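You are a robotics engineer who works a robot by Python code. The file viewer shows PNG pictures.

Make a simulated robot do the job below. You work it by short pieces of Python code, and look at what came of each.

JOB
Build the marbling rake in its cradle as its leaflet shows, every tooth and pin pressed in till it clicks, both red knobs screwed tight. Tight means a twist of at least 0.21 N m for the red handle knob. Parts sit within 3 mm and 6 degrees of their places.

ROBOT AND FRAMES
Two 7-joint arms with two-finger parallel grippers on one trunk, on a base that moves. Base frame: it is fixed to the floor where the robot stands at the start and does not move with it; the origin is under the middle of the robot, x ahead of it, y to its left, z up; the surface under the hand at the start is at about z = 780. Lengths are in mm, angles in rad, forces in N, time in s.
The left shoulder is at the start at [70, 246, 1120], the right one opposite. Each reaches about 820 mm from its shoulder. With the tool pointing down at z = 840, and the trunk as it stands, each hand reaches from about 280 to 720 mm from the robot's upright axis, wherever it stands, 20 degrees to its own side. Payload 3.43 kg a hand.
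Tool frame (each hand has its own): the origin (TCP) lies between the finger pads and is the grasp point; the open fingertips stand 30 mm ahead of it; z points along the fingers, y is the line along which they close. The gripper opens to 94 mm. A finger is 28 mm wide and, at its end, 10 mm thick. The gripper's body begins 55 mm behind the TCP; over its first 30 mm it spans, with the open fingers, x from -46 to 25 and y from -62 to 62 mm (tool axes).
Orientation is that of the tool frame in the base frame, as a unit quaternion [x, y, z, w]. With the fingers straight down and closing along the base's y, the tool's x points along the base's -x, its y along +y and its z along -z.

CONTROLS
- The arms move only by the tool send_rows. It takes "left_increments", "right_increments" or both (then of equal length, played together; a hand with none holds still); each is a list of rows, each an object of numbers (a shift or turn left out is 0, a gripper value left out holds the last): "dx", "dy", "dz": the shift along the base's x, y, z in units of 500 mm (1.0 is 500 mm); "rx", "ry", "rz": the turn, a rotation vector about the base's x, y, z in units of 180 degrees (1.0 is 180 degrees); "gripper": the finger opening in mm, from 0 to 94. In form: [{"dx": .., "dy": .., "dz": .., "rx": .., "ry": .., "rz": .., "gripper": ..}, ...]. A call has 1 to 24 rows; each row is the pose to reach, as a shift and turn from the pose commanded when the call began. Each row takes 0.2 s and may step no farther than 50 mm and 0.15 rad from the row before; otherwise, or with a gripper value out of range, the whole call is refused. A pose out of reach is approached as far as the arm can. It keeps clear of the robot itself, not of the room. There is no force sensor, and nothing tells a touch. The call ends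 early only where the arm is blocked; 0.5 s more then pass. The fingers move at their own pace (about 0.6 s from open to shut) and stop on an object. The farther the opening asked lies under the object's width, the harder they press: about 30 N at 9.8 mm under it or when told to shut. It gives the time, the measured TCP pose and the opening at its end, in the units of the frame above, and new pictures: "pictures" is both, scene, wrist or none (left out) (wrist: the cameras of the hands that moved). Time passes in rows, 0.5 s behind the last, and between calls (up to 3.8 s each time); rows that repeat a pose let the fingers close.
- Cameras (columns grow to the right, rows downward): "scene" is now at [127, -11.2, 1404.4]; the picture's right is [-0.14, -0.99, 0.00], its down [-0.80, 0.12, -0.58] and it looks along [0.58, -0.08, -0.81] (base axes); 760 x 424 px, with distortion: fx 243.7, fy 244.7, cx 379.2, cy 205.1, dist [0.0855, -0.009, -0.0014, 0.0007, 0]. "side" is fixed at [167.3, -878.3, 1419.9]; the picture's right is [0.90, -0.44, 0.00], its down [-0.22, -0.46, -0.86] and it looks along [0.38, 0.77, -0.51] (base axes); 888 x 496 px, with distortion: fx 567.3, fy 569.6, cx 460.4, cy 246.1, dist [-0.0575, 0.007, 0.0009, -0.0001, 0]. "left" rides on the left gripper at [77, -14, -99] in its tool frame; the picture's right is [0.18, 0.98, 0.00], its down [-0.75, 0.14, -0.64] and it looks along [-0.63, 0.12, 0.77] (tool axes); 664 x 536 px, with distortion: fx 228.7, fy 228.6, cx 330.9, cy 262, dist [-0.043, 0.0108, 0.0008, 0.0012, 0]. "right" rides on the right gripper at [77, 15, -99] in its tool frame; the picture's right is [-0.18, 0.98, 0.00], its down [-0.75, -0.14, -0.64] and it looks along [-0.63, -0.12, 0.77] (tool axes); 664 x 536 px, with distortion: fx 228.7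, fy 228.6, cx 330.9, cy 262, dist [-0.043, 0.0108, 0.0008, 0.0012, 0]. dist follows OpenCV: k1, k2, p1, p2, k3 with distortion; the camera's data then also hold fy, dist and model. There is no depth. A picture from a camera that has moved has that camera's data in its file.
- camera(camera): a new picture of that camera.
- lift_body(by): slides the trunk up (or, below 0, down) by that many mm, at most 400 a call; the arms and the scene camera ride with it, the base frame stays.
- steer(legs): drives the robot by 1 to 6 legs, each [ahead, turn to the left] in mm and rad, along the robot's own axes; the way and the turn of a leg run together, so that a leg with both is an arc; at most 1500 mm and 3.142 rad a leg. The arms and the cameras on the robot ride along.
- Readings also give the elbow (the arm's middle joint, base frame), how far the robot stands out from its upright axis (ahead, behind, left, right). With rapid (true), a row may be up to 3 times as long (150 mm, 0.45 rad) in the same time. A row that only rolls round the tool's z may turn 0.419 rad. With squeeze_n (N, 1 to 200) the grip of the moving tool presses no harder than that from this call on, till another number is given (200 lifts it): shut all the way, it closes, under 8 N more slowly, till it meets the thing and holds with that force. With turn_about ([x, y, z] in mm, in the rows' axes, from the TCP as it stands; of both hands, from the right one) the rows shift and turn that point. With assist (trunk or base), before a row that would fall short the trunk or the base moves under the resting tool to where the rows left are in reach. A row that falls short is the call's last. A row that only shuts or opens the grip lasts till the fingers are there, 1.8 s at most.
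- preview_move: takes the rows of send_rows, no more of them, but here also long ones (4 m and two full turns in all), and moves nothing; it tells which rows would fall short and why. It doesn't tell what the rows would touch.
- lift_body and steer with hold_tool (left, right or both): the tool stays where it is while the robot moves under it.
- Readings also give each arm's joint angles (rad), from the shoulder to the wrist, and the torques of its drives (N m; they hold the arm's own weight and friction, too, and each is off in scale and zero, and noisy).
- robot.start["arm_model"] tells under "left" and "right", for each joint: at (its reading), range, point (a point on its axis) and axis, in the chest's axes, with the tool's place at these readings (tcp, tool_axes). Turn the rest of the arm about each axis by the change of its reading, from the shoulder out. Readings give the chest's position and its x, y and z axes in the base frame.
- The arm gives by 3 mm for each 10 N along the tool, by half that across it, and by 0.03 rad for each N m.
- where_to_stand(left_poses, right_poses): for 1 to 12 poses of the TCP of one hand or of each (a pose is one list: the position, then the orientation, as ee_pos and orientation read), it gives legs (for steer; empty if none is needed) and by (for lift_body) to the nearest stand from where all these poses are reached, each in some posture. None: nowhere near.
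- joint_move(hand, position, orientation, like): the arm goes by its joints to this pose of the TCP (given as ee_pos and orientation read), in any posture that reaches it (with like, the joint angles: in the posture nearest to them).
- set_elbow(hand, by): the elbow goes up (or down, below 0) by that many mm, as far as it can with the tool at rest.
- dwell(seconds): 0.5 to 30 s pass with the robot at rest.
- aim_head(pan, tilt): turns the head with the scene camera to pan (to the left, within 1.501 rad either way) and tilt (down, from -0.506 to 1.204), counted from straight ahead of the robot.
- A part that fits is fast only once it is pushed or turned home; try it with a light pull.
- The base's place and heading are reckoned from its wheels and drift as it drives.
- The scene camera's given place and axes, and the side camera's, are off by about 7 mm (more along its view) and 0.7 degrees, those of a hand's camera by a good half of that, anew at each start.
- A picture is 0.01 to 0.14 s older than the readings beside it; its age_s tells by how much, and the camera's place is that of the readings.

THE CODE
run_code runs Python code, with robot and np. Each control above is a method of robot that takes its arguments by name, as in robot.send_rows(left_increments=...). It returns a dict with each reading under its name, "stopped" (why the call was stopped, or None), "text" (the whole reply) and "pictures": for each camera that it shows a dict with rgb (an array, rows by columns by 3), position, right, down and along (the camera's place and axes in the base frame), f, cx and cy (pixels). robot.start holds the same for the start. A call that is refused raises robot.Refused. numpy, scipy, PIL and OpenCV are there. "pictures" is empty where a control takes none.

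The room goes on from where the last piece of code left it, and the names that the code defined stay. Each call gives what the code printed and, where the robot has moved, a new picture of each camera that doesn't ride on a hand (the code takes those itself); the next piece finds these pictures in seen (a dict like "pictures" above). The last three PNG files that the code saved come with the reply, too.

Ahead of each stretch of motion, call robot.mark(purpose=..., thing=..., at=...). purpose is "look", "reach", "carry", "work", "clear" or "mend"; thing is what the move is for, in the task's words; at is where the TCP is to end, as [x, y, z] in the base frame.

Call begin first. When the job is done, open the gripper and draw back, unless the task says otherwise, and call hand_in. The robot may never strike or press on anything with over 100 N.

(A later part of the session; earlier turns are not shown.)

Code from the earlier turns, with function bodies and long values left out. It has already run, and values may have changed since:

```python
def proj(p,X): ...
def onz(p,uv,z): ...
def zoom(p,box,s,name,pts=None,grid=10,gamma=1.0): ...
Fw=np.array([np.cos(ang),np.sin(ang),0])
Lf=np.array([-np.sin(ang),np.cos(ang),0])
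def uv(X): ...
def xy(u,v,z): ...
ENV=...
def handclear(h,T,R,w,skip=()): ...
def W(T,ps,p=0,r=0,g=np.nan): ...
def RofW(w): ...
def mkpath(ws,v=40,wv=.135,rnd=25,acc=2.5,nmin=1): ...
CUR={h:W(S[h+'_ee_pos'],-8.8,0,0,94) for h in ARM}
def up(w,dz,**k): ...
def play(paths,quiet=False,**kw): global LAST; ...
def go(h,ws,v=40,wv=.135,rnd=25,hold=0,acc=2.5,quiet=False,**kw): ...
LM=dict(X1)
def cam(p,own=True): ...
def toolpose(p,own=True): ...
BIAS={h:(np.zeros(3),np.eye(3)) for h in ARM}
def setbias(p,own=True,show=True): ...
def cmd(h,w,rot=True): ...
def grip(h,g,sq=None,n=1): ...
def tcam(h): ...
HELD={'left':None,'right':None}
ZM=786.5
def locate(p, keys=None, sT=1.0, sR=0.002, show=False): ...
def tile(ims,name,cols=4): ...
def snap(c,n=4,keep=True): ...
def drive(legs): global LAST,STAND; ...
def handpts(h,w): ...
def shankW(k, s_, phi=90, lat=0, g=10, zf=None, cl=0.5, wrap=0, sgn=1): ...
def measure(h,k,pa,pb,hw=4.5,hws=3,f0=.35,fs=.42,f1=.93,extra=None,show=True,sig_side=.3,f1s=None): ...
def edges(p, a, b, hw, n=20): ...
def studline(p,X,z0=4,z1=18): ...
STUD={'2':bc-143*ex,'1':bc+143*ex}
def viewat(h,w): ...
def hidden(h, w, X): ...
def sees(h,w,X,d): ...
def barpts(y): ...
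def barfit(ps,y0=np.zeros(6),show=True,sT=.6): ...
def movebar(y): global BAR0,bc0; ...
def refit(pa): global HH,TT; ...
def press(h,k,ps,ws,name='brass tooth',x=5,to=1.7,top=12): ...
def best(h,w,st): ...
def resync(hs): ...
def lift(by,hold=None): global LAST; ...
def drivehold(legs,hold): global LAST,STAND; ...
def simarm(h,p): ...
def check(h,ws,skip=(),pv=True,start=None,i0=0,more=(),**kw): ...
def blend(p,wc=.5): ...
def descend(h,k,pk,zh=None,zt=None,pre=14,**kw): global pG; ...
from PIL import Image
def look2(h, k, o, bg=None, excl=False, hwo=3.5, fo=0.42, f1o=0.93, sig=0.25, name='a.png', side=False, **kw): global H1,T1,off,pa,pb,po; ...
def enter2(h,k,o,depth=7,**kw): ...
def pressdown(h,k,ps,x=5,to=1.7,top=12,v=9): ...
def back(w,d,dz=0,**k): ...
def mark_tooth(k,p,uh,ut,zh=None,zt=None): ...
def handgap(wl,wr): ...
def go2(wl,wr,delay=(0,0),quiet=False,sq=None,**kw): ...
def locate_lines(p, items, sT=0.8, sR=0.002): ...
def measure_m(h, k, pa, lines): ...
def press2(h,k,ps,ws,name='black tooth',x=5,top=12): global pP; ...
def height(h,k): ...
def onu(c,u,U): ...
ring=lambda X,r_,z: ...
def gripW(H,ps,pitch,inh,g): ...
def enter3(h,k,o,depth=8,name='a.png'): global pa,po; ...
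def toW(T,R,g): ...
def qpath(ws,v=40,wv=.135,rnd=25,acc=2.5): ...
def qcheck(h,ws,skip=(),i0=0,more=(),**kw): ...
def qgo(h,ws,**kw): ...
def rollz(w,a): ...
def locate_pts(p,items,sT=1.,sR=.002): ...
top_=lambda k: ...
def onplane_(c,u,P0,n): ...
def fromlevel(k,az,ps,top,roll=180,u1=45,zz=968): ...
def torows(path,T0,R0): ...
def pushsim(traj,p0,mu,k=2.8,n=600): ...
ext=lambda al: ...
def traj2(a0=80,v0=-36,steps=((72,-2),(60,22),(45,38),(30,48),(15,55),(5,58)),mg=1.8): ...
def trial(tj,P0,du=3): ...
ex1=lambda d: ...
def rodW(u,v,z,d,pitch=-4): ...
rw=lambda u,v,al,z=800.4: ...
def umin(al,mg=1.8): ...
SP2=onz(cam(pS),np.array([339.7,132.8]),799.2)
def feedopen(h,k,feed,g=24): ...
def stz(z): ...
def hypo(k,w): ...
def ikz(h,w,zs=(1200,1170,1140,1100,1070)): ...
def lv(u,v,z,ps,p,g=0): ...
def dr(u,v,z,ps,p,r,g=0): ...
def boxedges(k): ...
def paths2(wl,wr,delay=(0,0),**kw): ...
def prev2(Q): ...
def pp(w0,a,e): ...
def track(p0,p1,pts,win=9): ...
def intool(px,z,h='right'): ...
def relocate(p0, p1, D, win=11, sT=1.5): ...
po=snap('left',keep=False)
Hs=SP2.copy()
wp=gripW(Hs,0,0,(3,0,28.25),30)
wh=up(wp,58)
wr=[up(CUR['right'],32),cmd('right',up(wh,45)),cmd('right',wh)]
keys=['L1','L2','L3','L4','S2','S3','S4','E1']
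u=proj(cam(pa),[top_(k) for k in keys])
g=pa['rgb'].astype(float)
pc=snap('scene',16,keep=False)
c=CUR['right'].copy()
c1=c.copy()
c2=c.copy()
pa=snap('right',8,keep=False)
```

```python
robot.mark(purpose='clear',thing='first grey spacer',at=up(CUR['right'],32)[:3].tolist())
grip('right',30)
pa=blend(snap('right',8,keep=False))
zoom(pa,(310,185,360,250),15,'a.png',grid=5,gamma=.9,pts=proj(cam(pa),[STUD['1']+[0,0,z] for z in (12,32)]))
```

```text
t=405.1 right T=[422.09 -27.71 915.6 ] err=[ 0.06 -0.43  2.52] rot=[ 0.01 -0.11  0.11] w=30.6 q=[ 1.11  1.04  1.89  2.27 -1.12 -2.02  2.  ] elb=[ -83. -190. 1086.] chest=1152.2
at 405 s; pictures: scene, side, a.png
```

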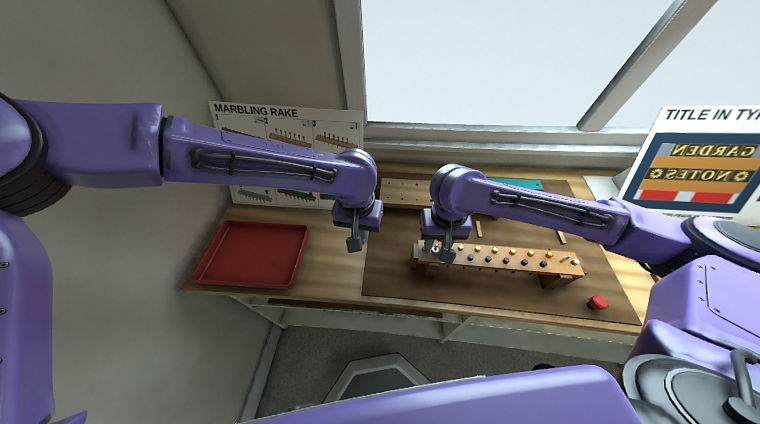

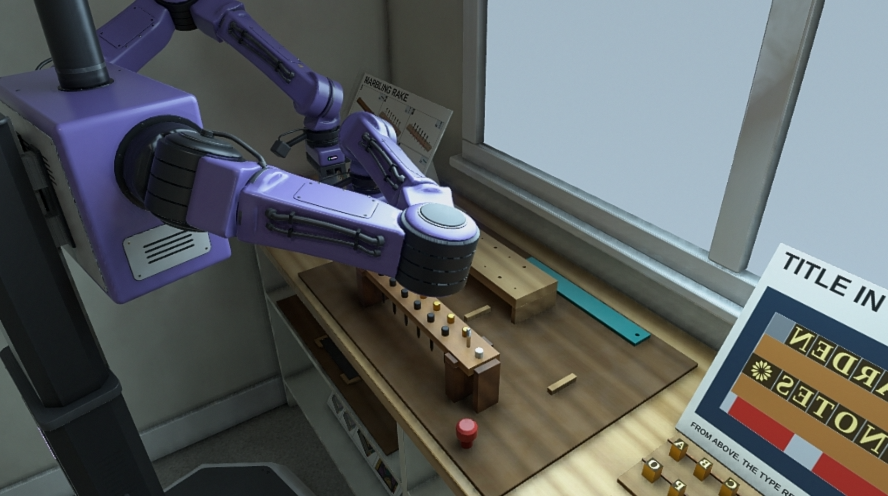

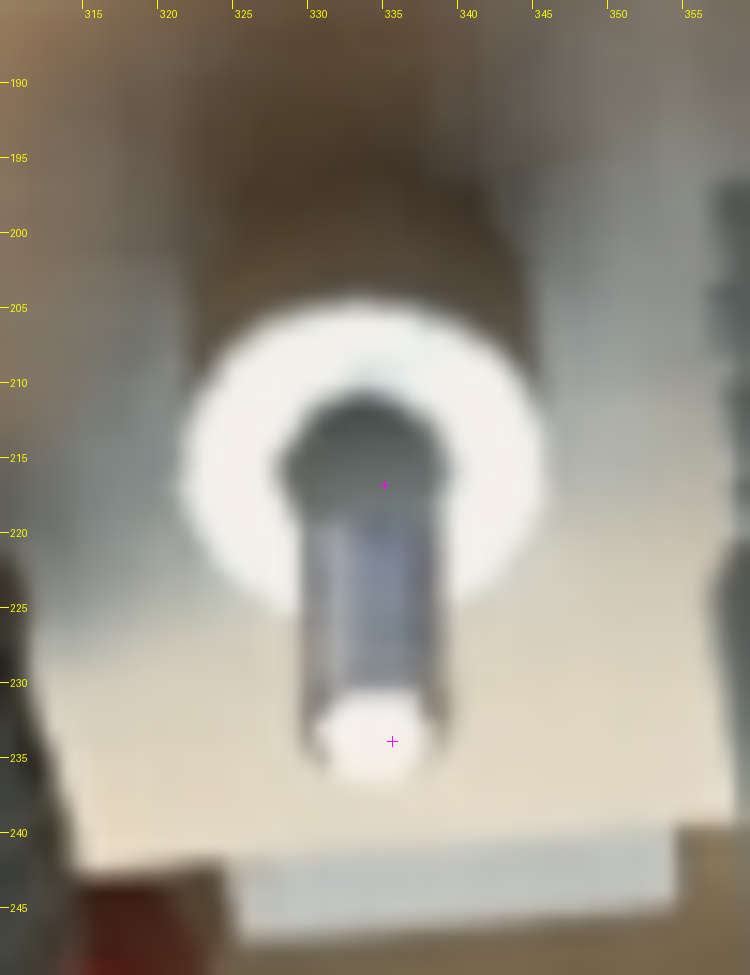

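```python
robot.mark(purpose='reach',thing='second grey spacer',at=wp[:3].tolist())
wr=[up(CUR['right'],32),cmd('right',up(wh,45)),cmd('right',wh)]; wr[1][:3]-=Fw*25
if check('right',wr,i0=2,rnd=18,more=[cmd('right',wp)]):
    go('right',wr,rnd=18)
    pH=locate(snap('right',8,keep=False)); print(pH['obs'].keys()); setbias(pH)
    u=proj(cam(pH),[SP2*[1,1,0]+[0,0,ZM+12],SP2*[1,1,0]+[0,0,ZM]]); print(u)
    zoom(pH,(300,155,370,225),12,'a.png',pts=u,gamma=.9,grid=5)
    Image.fromarray(pH['rgb']).resize((1328,1072),Image.BICUBIC).crop((0,0,1328,700)).save('b.png')
    po=locate(snap('left',8,keep=False)); zoom(po,(0,150,170,250),8,'c.png',grid=5)
```

```text
12 rows; fingers 11.2 rack @11; body 38.6 frame @11 arm 39 q [ 1.22  0.49  2.03  0.89 -1.36 -1.94  1.2 ] True OK
t=408.1 right T=[707.72  -9.21 878.5 ] err=[ 0.34 -2.26  1.8 ] rot=[0.11 0.01 0.04] w=30.6 q=[ 1.22  0.49  2.02  0.9  -1.35 -1.94  1.2 ] elb=[ -12.  -45. 1071.] chest=1152.3 
dict_keys(['F6', 'F7', 'B1', 'B2', 'B4', 'B5', 'B6', 'B7', 'T2'])
bias [ 0.87 -0.65  1.96] [-0.05  0.03 -0.08] true-reading [0.53 1.61 0.16]
[[334.3  185.75]
 [334.13 180.28]]
at 408 s; pictures: scene, side, a.png, b.png, c.png
```

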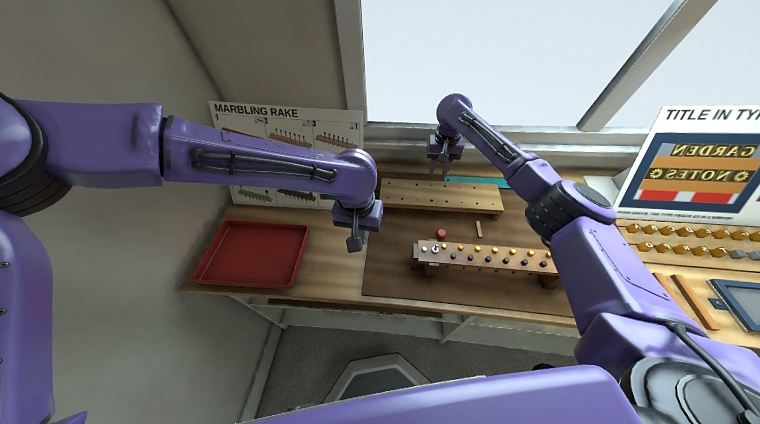

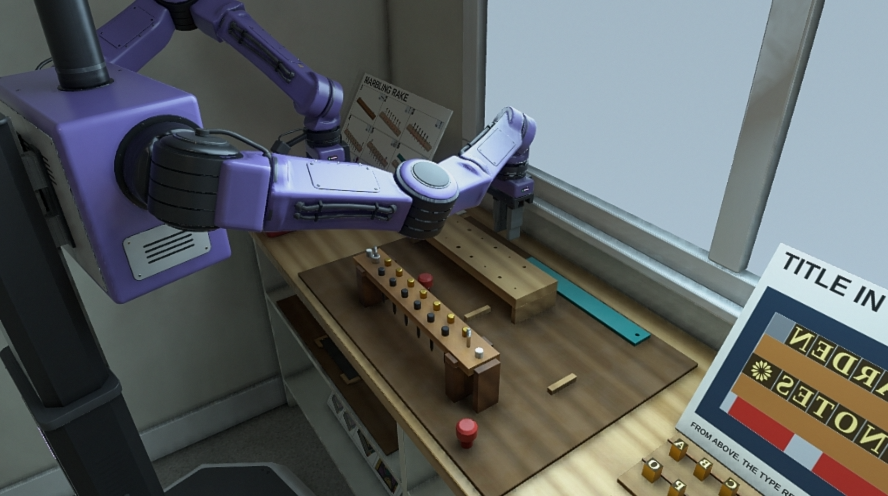

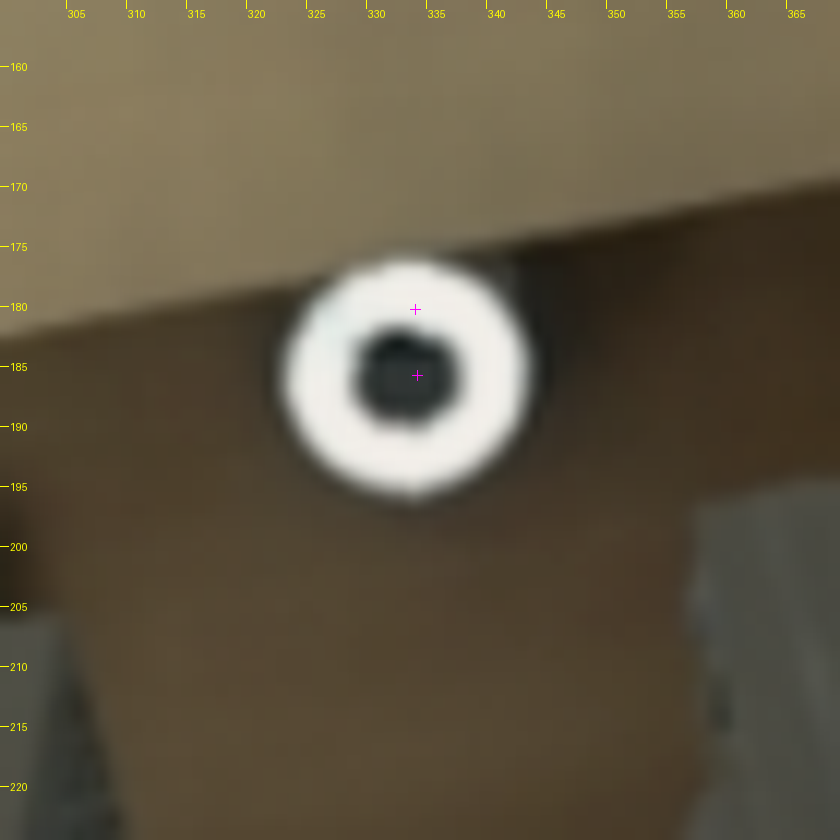

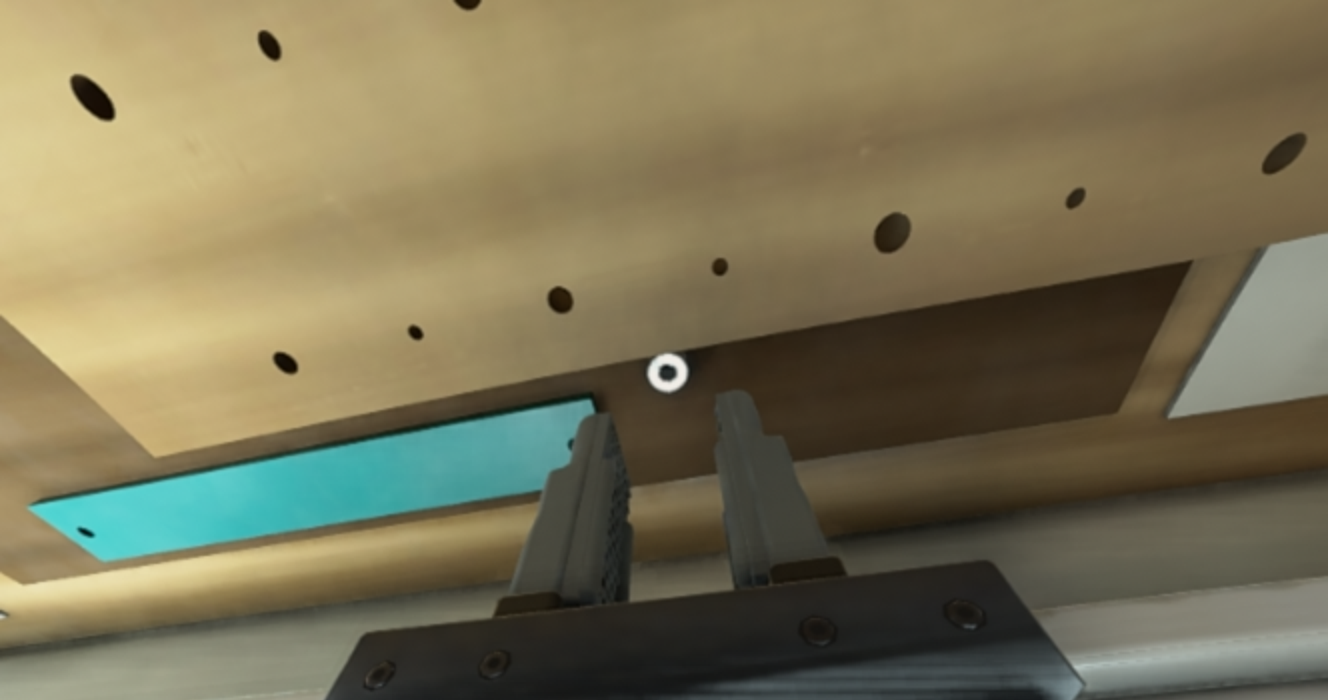

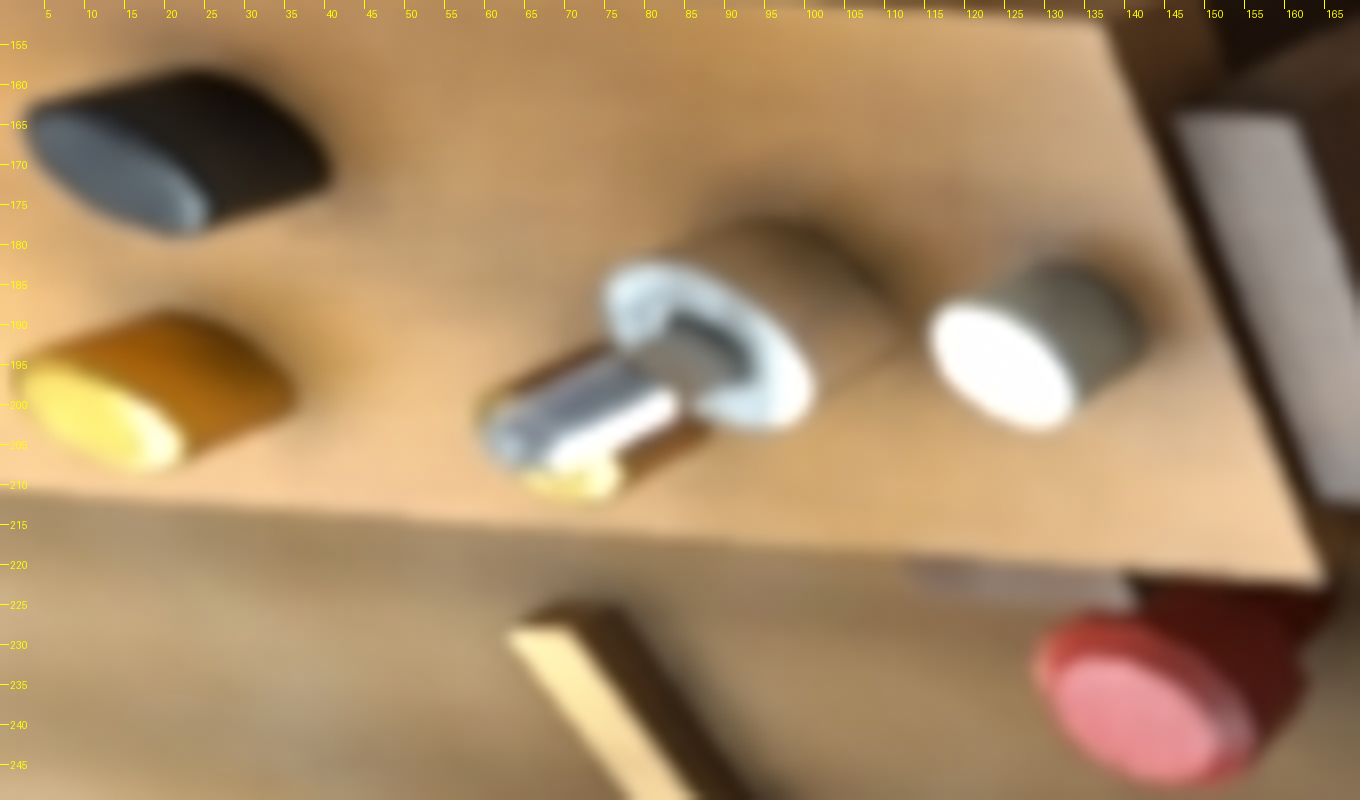

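```python
pT1=pH
Xa=onz(cam(pH),np.array([333.3,185.9]),ZM+12.3); print(uv(Xa))
Hs=Xa-[0,0,6.15]; wp=gripW(Hs,0,0,(3,0,28.25),28); c=cmd('right',wp)
p=mkpath([CUR['right'],c],v=20,acc=2); c2=c.copy(); c2[6]=0
play({'right':np.vstack([p,[c],[c2]*4])},squeeze_n=15)
pG=locate(snap('right',8,keep=False)); 
if pG.get('n',0)<4: pG=blend(pG)
T,R=toolpose(pG); print(pG['obs'].keys(),R.T@(Hs-T)); zt=(R.T@(Xa-T))[2]
zoom(pG,(295,180,375,250),12,'a.png',pts=proj(cam(pG),[Xa,Xa-[0,0,12.3]]),gamma=.7,grid=5)
```

```text
[284.92 114.84 798.8 ]
t=411.0 right T=[707.9   -7.71 821.4 ] err=[ 0.81 -0.9   2.46] rot=[ 0.07  0.04 -0.04] w=15.2 q=[ 1.16  0.43  2.01  0.79 -1.45 -1.79  1.08] elb=[ -15.  -29. 1052.] chest=1151.7 
dict_keys(['B4', 'B5', 'B6', 'B7']) [ 3.36 -0.61 28.24]
at 411 s; pictures: scene, side, a.png
```

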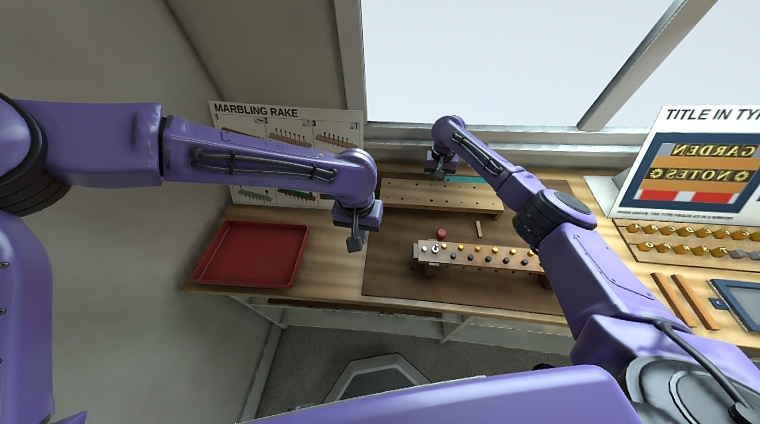

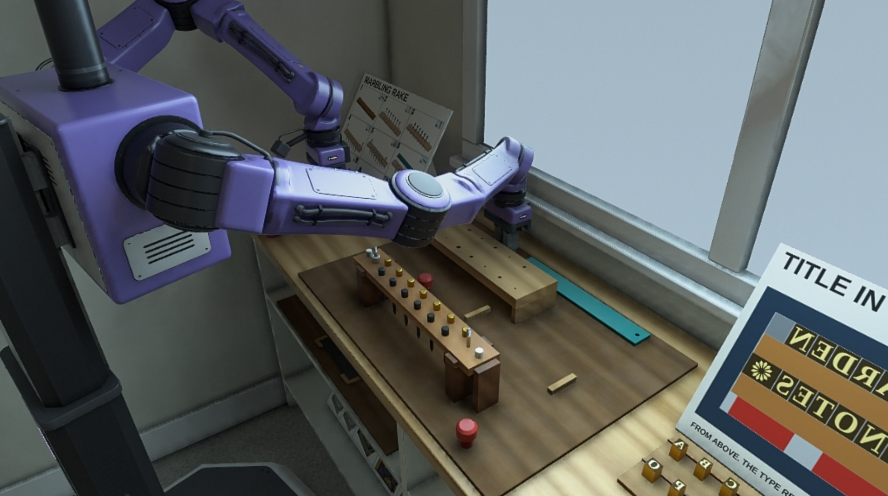

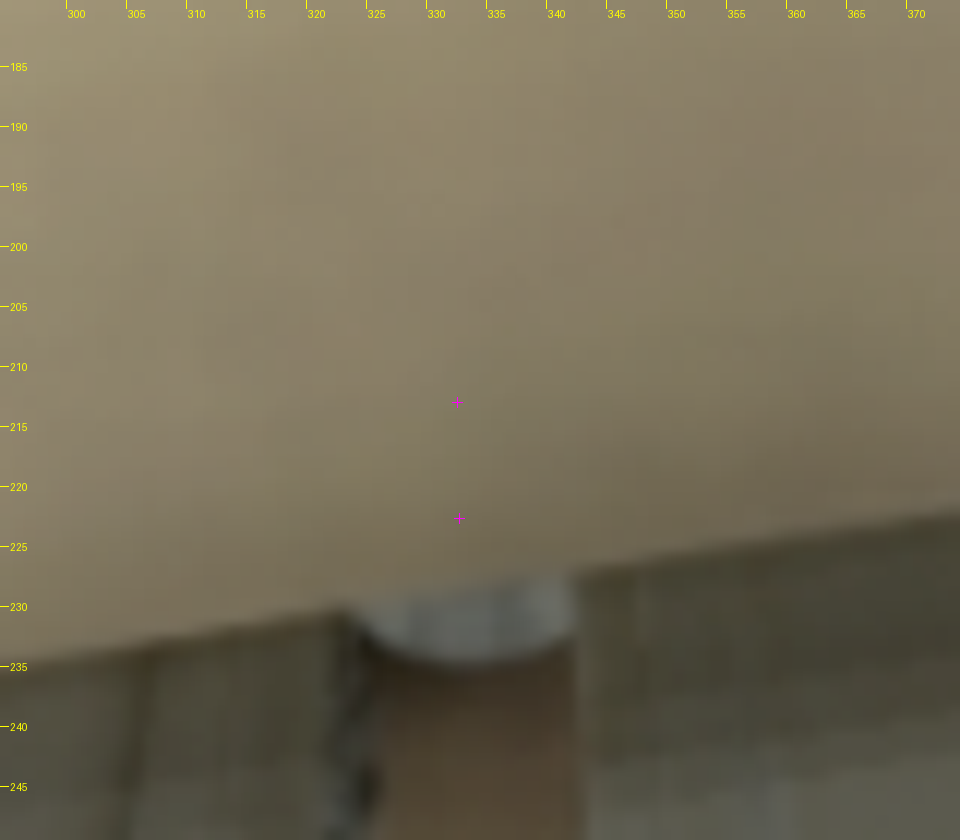

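```python
ENV.pop('SP2'); HH=np.array([2.9,0,22.1]); TT=HH+[0,0,12.2]
HELD['right']=np.array([np.r_[HH+[0,0,z]+7.5*np.array([np.cos(a),np.sin(a),0]),0] for z in (0,12.2) for a in np.arange(8)*np.pi/4])
BIAS['right']=(np.array([.8,.2,3.]),np.eye(3))
wt=W(STUD['2']+[0,0,32+7],0,0,0,0); wt[:3]-=RofW(wt)@TT
robot.mark(purpose='carry',thing='second grey spacer onto the right stud',at=up(wt,-28)[:3].tolist())
w0=CUR['right'].copy(); wa=up(w0,88); wb=cmd('right',up(wt,16)); wb[:2]=wb[:2]*.85+w0[:2]*.15
ws=[wa,wb,cmd('right',wt)]
if check('right',ws,i0=1,rnd=18,v=42):
    go('right',ws,rnd=18,v=42)
    pa=blend(snap('right',12,keep=False))
    keys=['L3','L4','L5','L6','S4','S5','S6','S7','E2']
    T,R=toolpose(pa); print('bottom-stud',uv(T+R@TT)-uv(STUD['2']))
    u=proj(cam(pa),[top_(k) for k in keys]); print(dict(zip(keys,u.round(1).tolist())))
    zoom(pa,(275,120,560,250),6.5,'a.png',pts=np.vstack([u,proj(cam(pa),[STUD['2']])]))
    zoom(pa,(315,175,355,240),15,'b.png',pts=proj(cam(pa),[STUD['2']+[0,0,z]-Fw*3 for z in (0,20)]+[T+R@HH]),grid=5)
```

```text
14 rows; fingers 8.6 stud2 @13; body 28.6 sill @1 held [6, 14, 20, 33, 39, 46, 52, 59, 76, 64, 46, 23, 6, 4] arm 39 q [ 0.96  2.01  1.98  2.24 -1.01 -1.55  0.95] True OK
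t=414.3 right T=[ 469.46 -310.14  945.1 ] err=[ 0.76 -0.47  3.4 ] rot=[0.11 0.01 0.04] w=15.2 q=[ 1.    2.    1.96  2.23 -1.   -1.58  0.96] elb=[-299. -275. 1214.] chest=1151.6 
bottom-stud [-0.33 -0.32 38.75]
{'L3': [577.5, 137.8], 'L4': [512.8, 148.9], 'L5': [450.9, 159.3], 'L6': [391.4, 169.6], 'S4': [531.4, 179.0], 'S5': [474.4, 188.1], 'S6': [419.0, 196.9], 'S7': [365.7, 205.6], 'E2': [299.5, 202.7]}
at 414 s; pictures: scene, side, a.png, b.png
```

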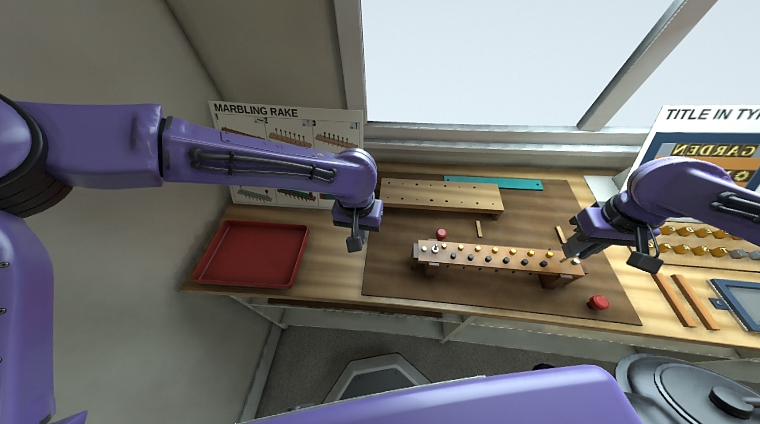

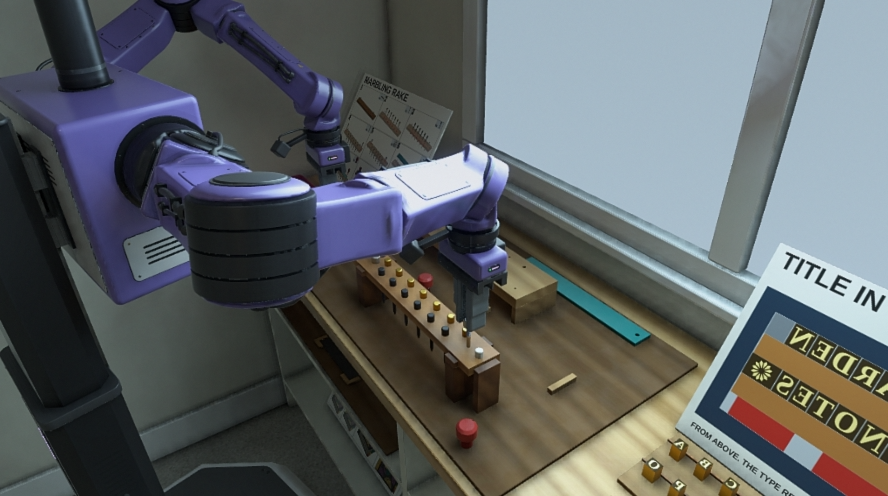

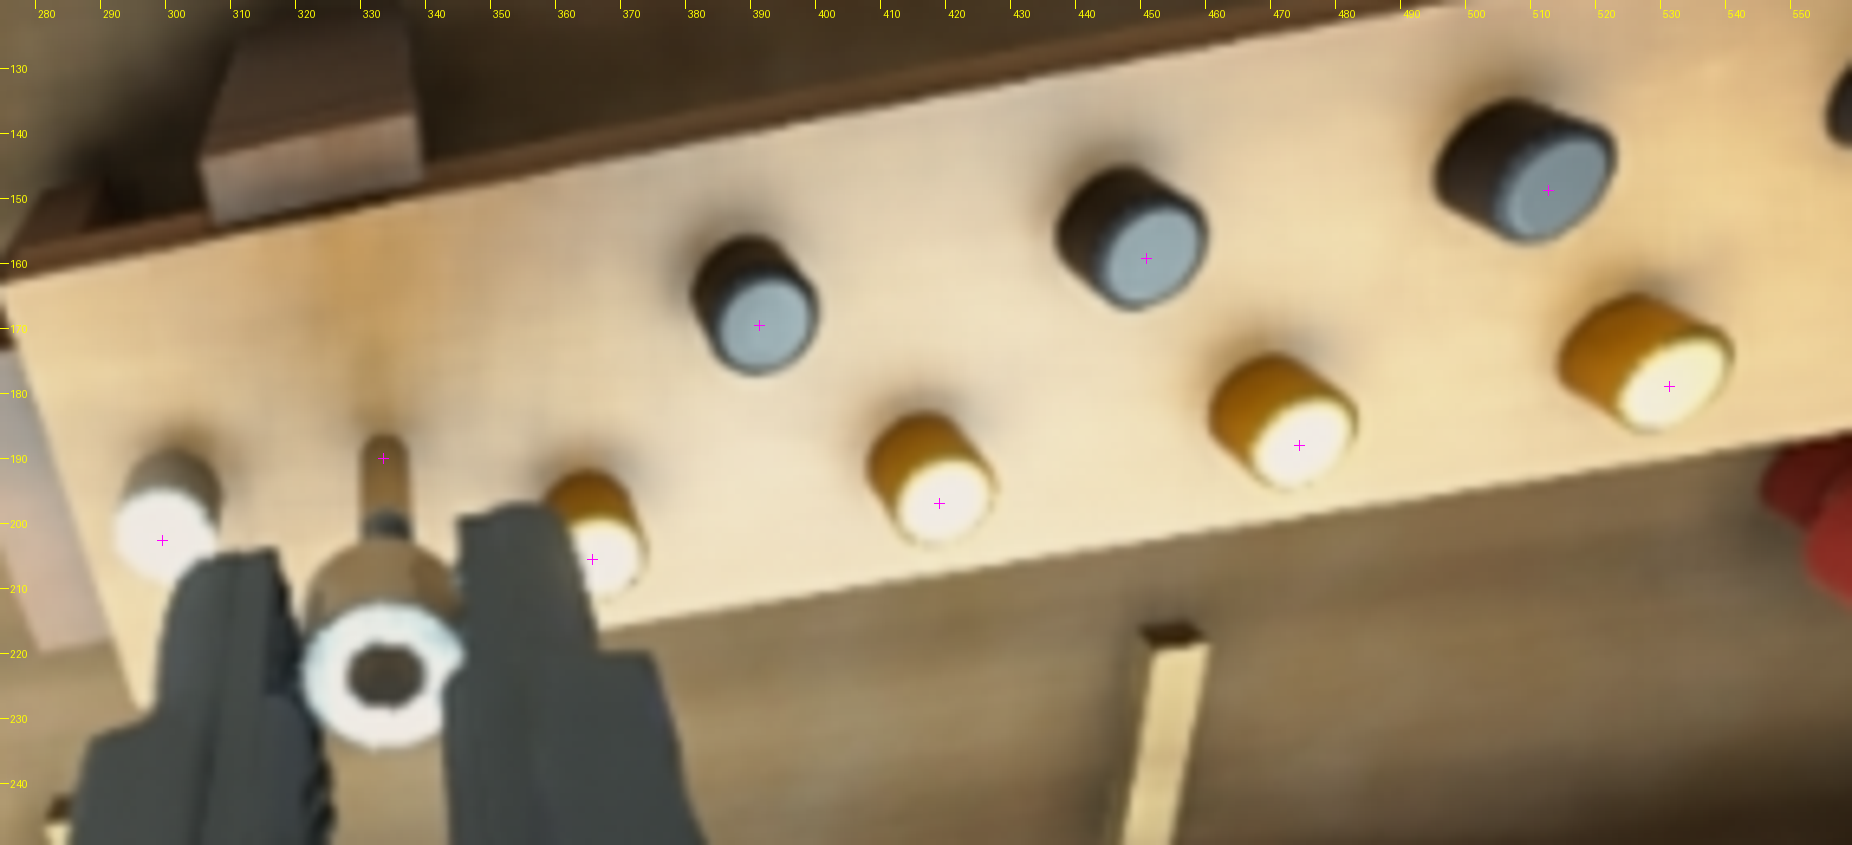

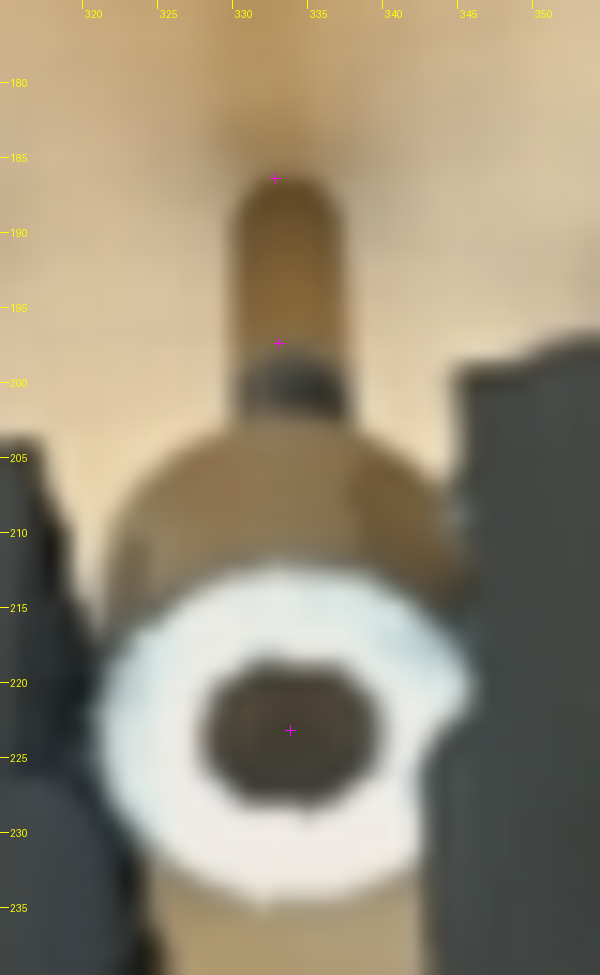

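```python
D=dict(L6=(392.2,169.3),L5=(451.6,159.0),L4=(513.6,148.7),S6=(419.6,196.7),S5=(474.9,187.8),S4=(531.8,178.8),E2=(299.6,201.9))
pa=locate_pts(pa,[(top_(k),u_) for k,u_ in D.items()],sT=1.5); T,R=toolpose(pa)
n,e=studline(pa,STUD['2'],3,15); S2=STUD['2']+n*e*[1,1,0]; off=T+R@TT-S2; print(uv(T+R@TT)-uv(S2))
c=CUR['right'].copy(); c[:2]-=off[:2]; z0=off[2]
play({'right':np.array([up(c,-2.5),up(c,-5),up(c,-7.5),up(c,-10.5),up(c,-(z0-25))])})
pa0=pa; pa=snap('right',12,keep=False); pa,D1=relocate(pa0,pa,{k:D[k] for k in D if k!='E2'}); T,R=toolpose(pa); print('bottom-stud',uv(T+R@TT)-uv(S2)); print(studline(pa,S2,2,9))
zoom(pa,(315,185,355,240),17,'a.png',pts=proj(cam(pa),[T+R@HH,T+R@TT]),grid=5,gamma=1.3)
```

```text
res [[-0.22, -0.16], [-0.0, -0.07], [-0.12, -0.08], [-0.08, -0.06], [0.04, 0.05], [0.15, 0.08], [0.27, 0.27]] [ 0.12 -0.08 -0.68]
stud width px 7.8 expected 8.0 off mm 0.31
[ 0.01 -0.38 38.71]
t=415.7 right T=[ 468.46 -310.55  930.3 ] err=[-0.17 -1.25  2.31] rot=[0.11 0.01 0.04] w=15.2 q=[ 0.99  1.99  1.93  2.23 -1.05 -1.54  0.96] elb=[-295. -278. 1211.] chest=1151.6 
res [[-0.11, -0.1], [-0.05, -0.08], [-0.35, -0.05], [0.27, 0.08], [0.09, 0.05], [0.2, 0.15]] [0.86 0.8  1.09]
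bottom-stud [-0.15  0.14 25.68]
stud width px 8.1 expected 8.4 off mm -0.21
(array([ 0.01, -1.  , -0.  ]), np.float64(-0.20796729665084968))
at 416 s; pictures: scene, side, a.png
```

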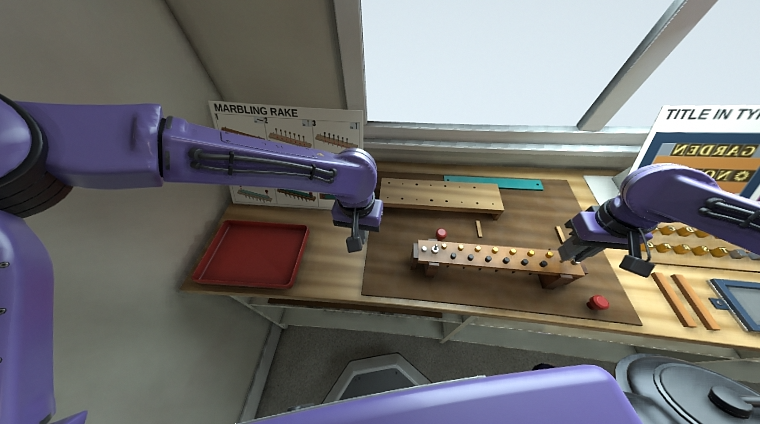

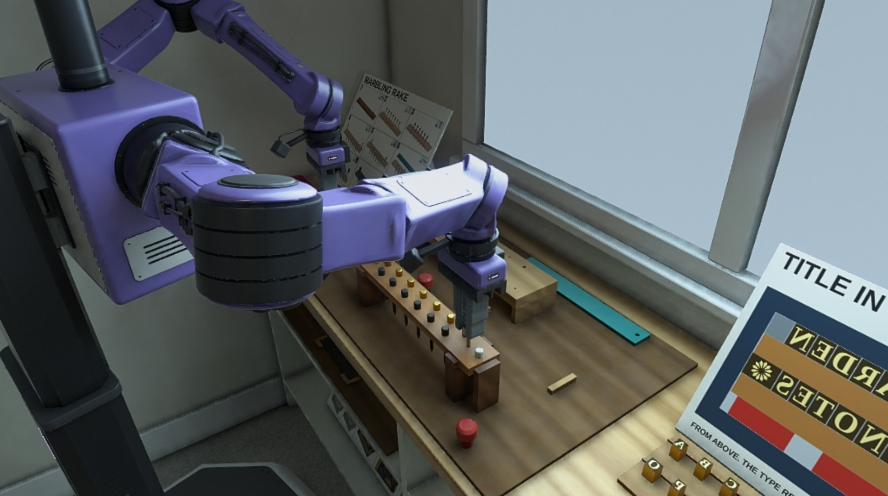

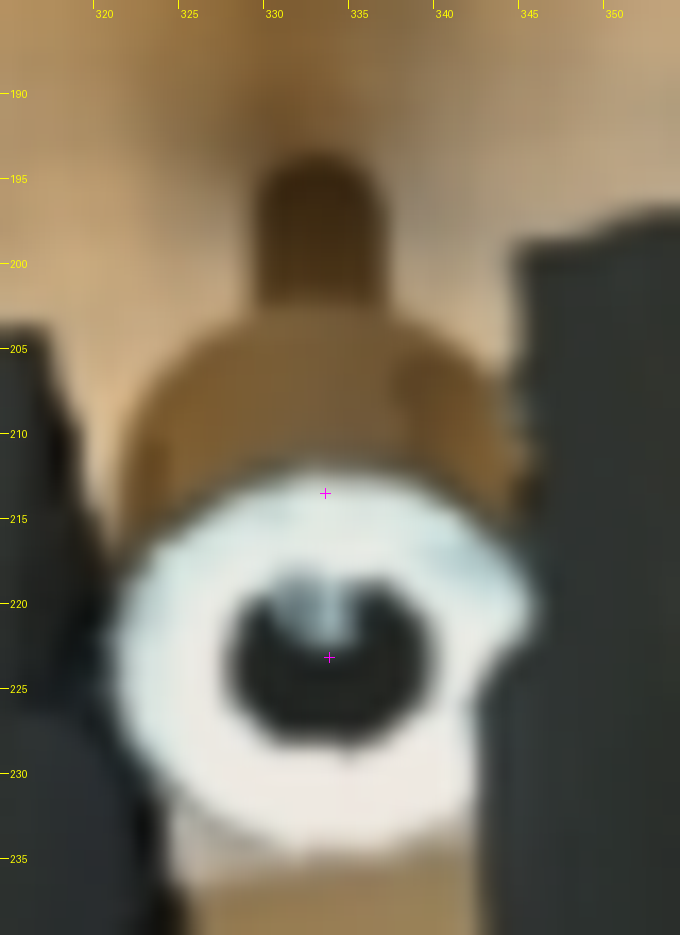

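```python
c=CUR['right'].copy(); c[:3]-=Lf*.1
play({'right':np.array([up(c,-3.5),up(c,-7),up(c,-11),up(c,-15)])})
pa=blend(snap('right',8,keep=False)); i1=zoom(pa,(310,185,360,250),13,None,grid=5,gamma=.9,pts=proj(tcam('right'),[HH]))
g=pa['rgb'][211:216,328:339].mean(axis=(1,2)); print(g)
tile([i1],'a.png')
```

```text
t=417.1 right T=[ 468.75 -309.85  916.6 ] err=[ 0.11 -0.45  3.61] rot=[0.11 0.01 0.04] w=15.2 q=[ 0.99  1.97  1.89  2.23 -1.1  -1.49  0.95] elb=[-289. -278. 1208.] chest=1151.6 
[ 95.18  98.7  119.88 135.76 132.94]
at 417 s; pictures: scene, side, a.png
```

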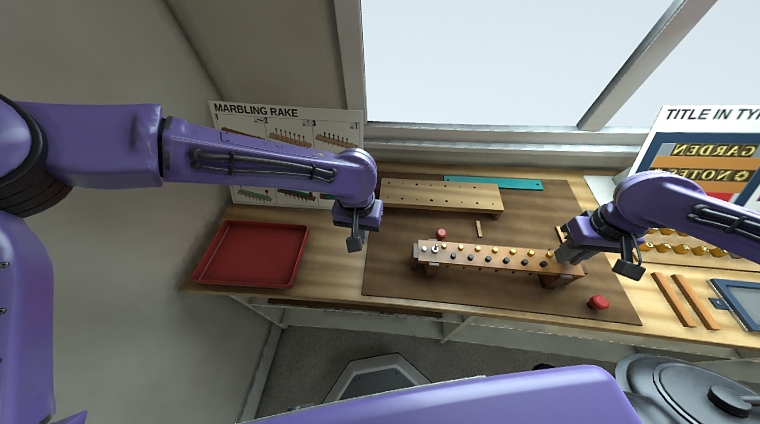

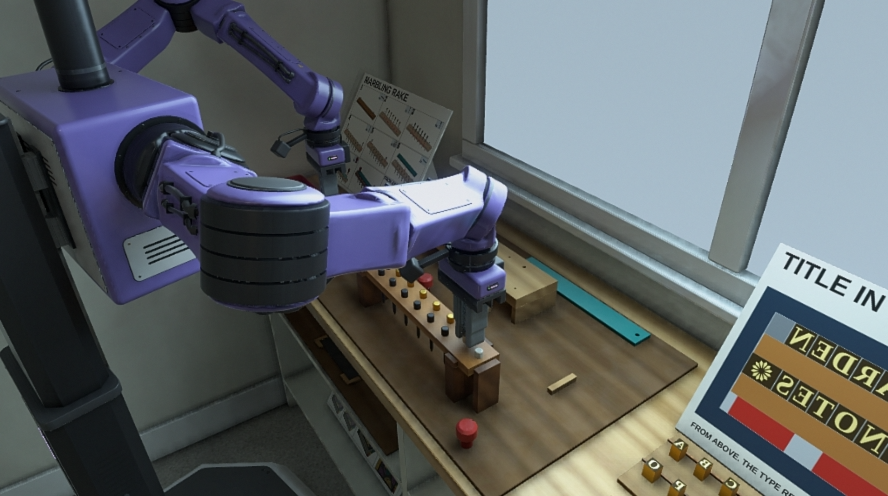

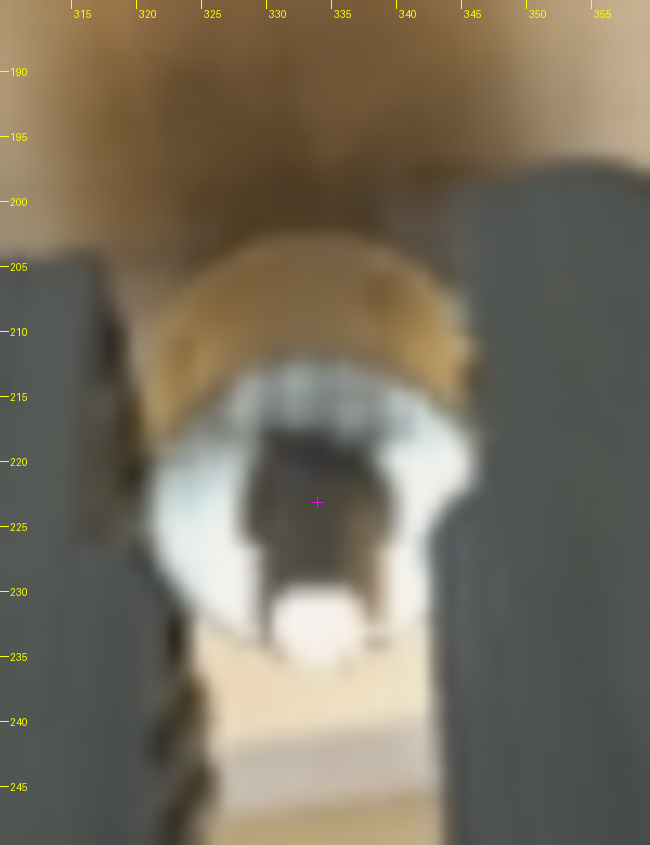

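```python
robot.mark(purpose='clear',thing='second grey spacer',at=up(CUR['right'],32)[:3].tolist())
grip('right',30); HELD['right']=None; ENV['sp2']=tuple(np.repeat(uv(STUD['2']),2)+[-8,8,-8,8,0,13])
pa=blend(snap('right',8,keep=False))
zoom(pa,(310,185,360,250),11,'a.png',grid=5,gamma=.9,pts=proj(cam(pa),[STUD['2']+[0,0,z] for z in (12,32)]))
zoom(pT1,(5,185,315,295),6,'b.png',pts=proj(cam(pT1),[LM['T1'],LM['T2']]))
```

```text
t=417.6 right T=[ 468.85 -309.85  916.3 ] err=[ 0.21 -0.45  3.31] rot=[0.11 0.01 0.04] w=30.1 q=[ 0.99  1.98  1.89  2.23 -1.1  -1.49  0.95] elb=[-289. -278. 1208.] chest=1151.6
at 418 s; pictures: scene, side, a.png, b.png
```

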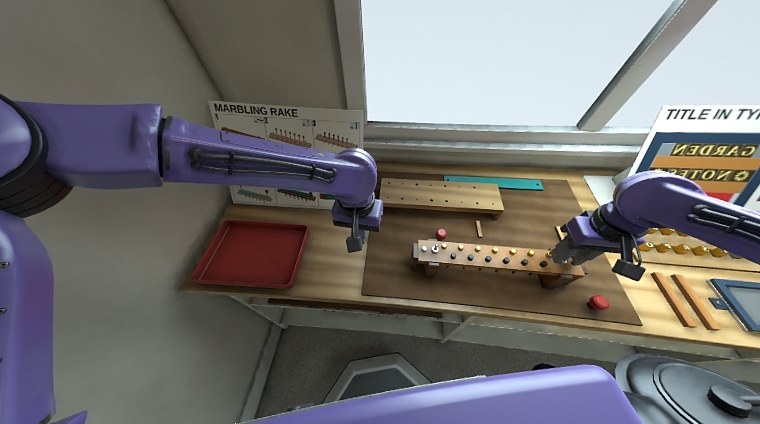

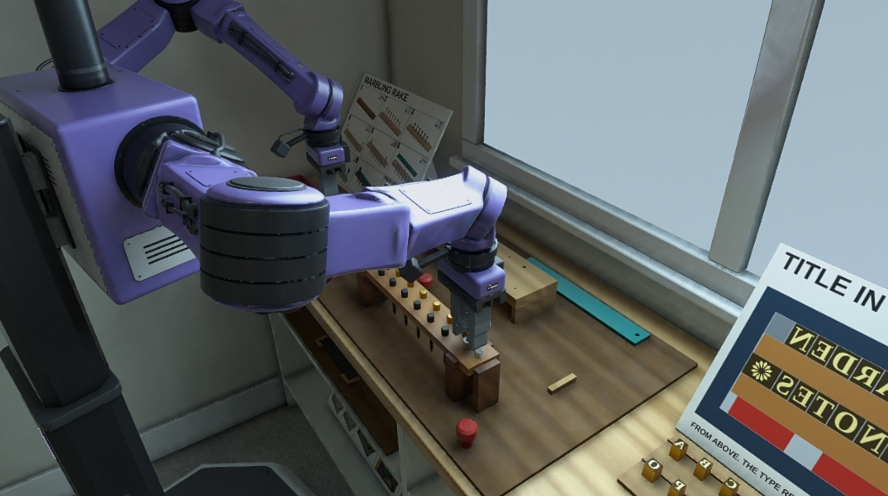

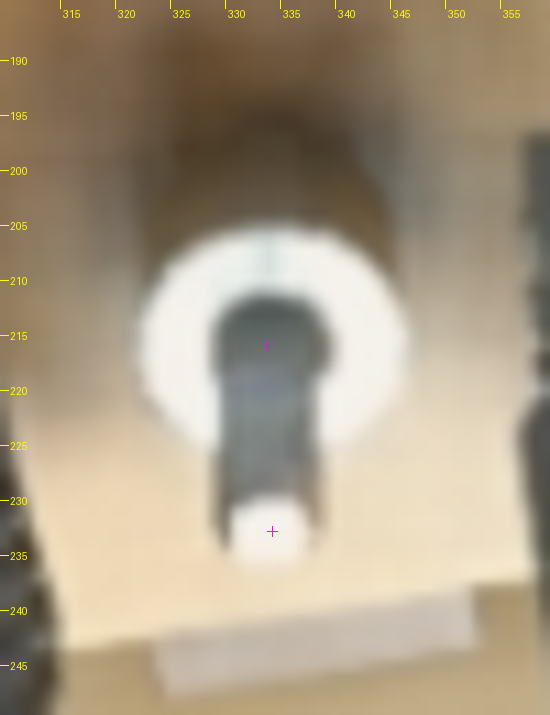

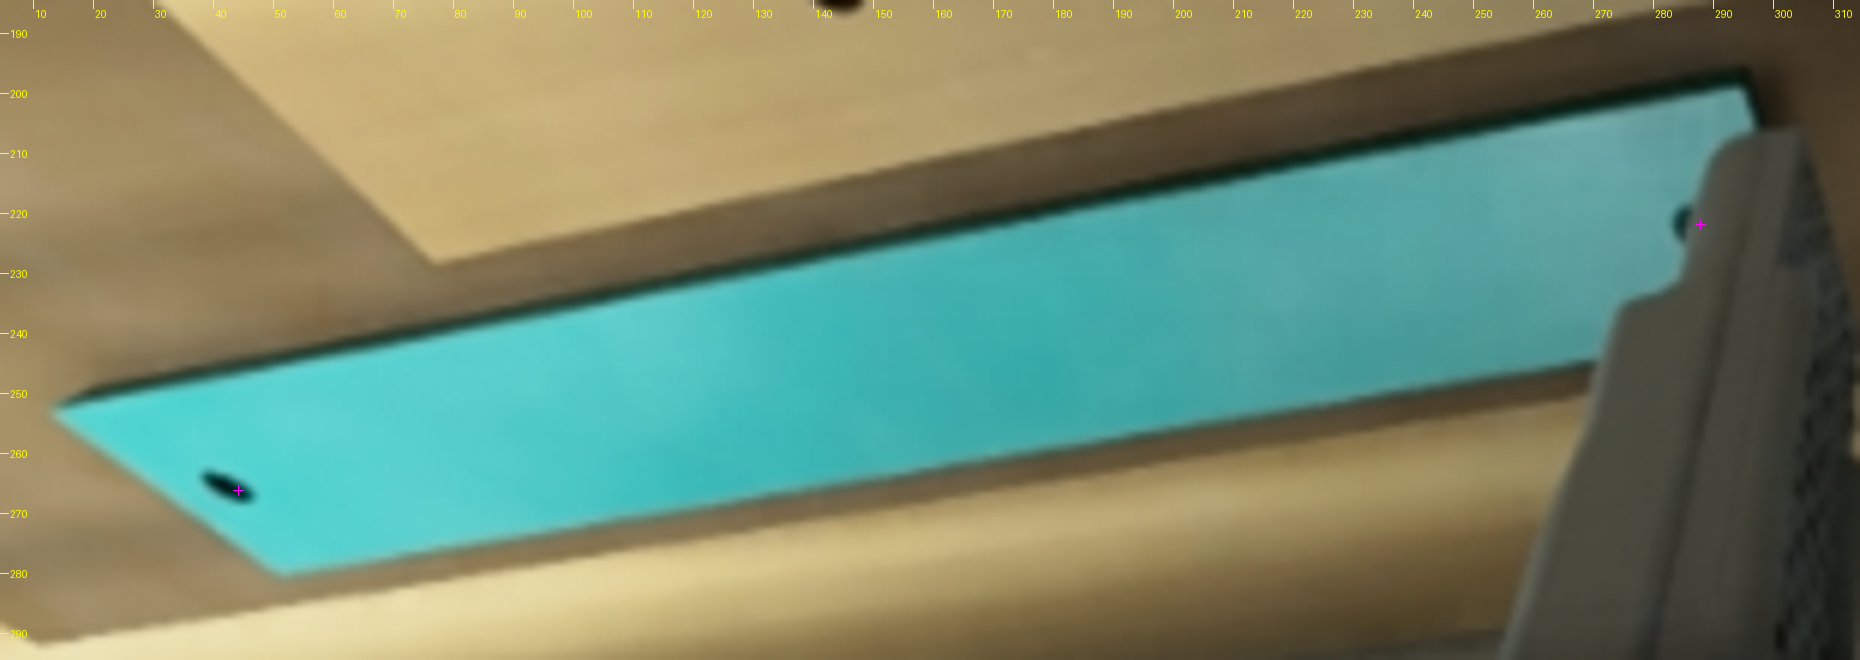

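```python
c=cam(pT1)
for z in (794.0,794.6):
    print(z,{k:uv(onz(c,np.array(p,float),z))[:2].round(1).tolist() for k,p in dict(NR=(13,252.7),FR=(51.2,280.5),NL=(294.8,199),far=(268,244.4),far2=(160,262.8),near=(160,224),T2=(42.4,265.6),T1l=(283.6,222)).items()})
print('rack corner',uv(onz(c,np.array([77,228.5]),843.3)))
pS=snap('side',12,keep=False); zoom(pS,(545,275,660,355),12,'a.png',grid=5,pts=proj(cam(pS),[LM['T2']]))
for vv in (-86,-89):
  for uu,g in ((303,70),(304,68),(305,66)):
    w=W(xy(uu,vv,818),90.46,0,0,g); print(uu,vv,g,handclear('right',w[:3],RofW(w),g,('teal',)))
```

```text
794.0 {'NR': [293.9, -233.4], 'FR': [336.2, -234.3], 'NL': [292.3, 80.0], 'far': [333.9, 40.5], 'far2': [335.6, -84.5], 'near': [292.4, -52.7], 'T2': [314.8, -220.9], 'T1l': [312.3, 63.6]}
794.6 {'NR': [293.6, -232.2], 'FR': [335.8, -233.1], 'NL': [292.0, 80.2], 'far': [333.5, 40.7], 'far2': [335.2, -83.8], 'near': [292.1, -52.1], 'T2': [314.4, -219.8], 'T1l': [311.9, 63.8]}
rack corner [263.2  -67.41 843.3 ]
303 -86 70 ((np.float64(4.3), 'rack'), (np.float64(5.8), 'sill'))
304 -86 68 ((np.float64(4.4), 'rack'), (np.float64(4.8), 'sill'))
305 -86 66 ((np.float64(4.4), 'leg1'), (np.float64(3.8), 'sill'))
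303 -89 70 ((np.float64(6.7), 'sill'), (np.float64(5.8), 'sill'))
304 -89 68 ((np.float64(6.7), 'sill'), (np.float64(4.8), 'sill'))
305 -89 66 ((np.float64(6.7), 'sill'), (np.float64(3.8), 'sill'))
at 418 s; pictures: a.png
```

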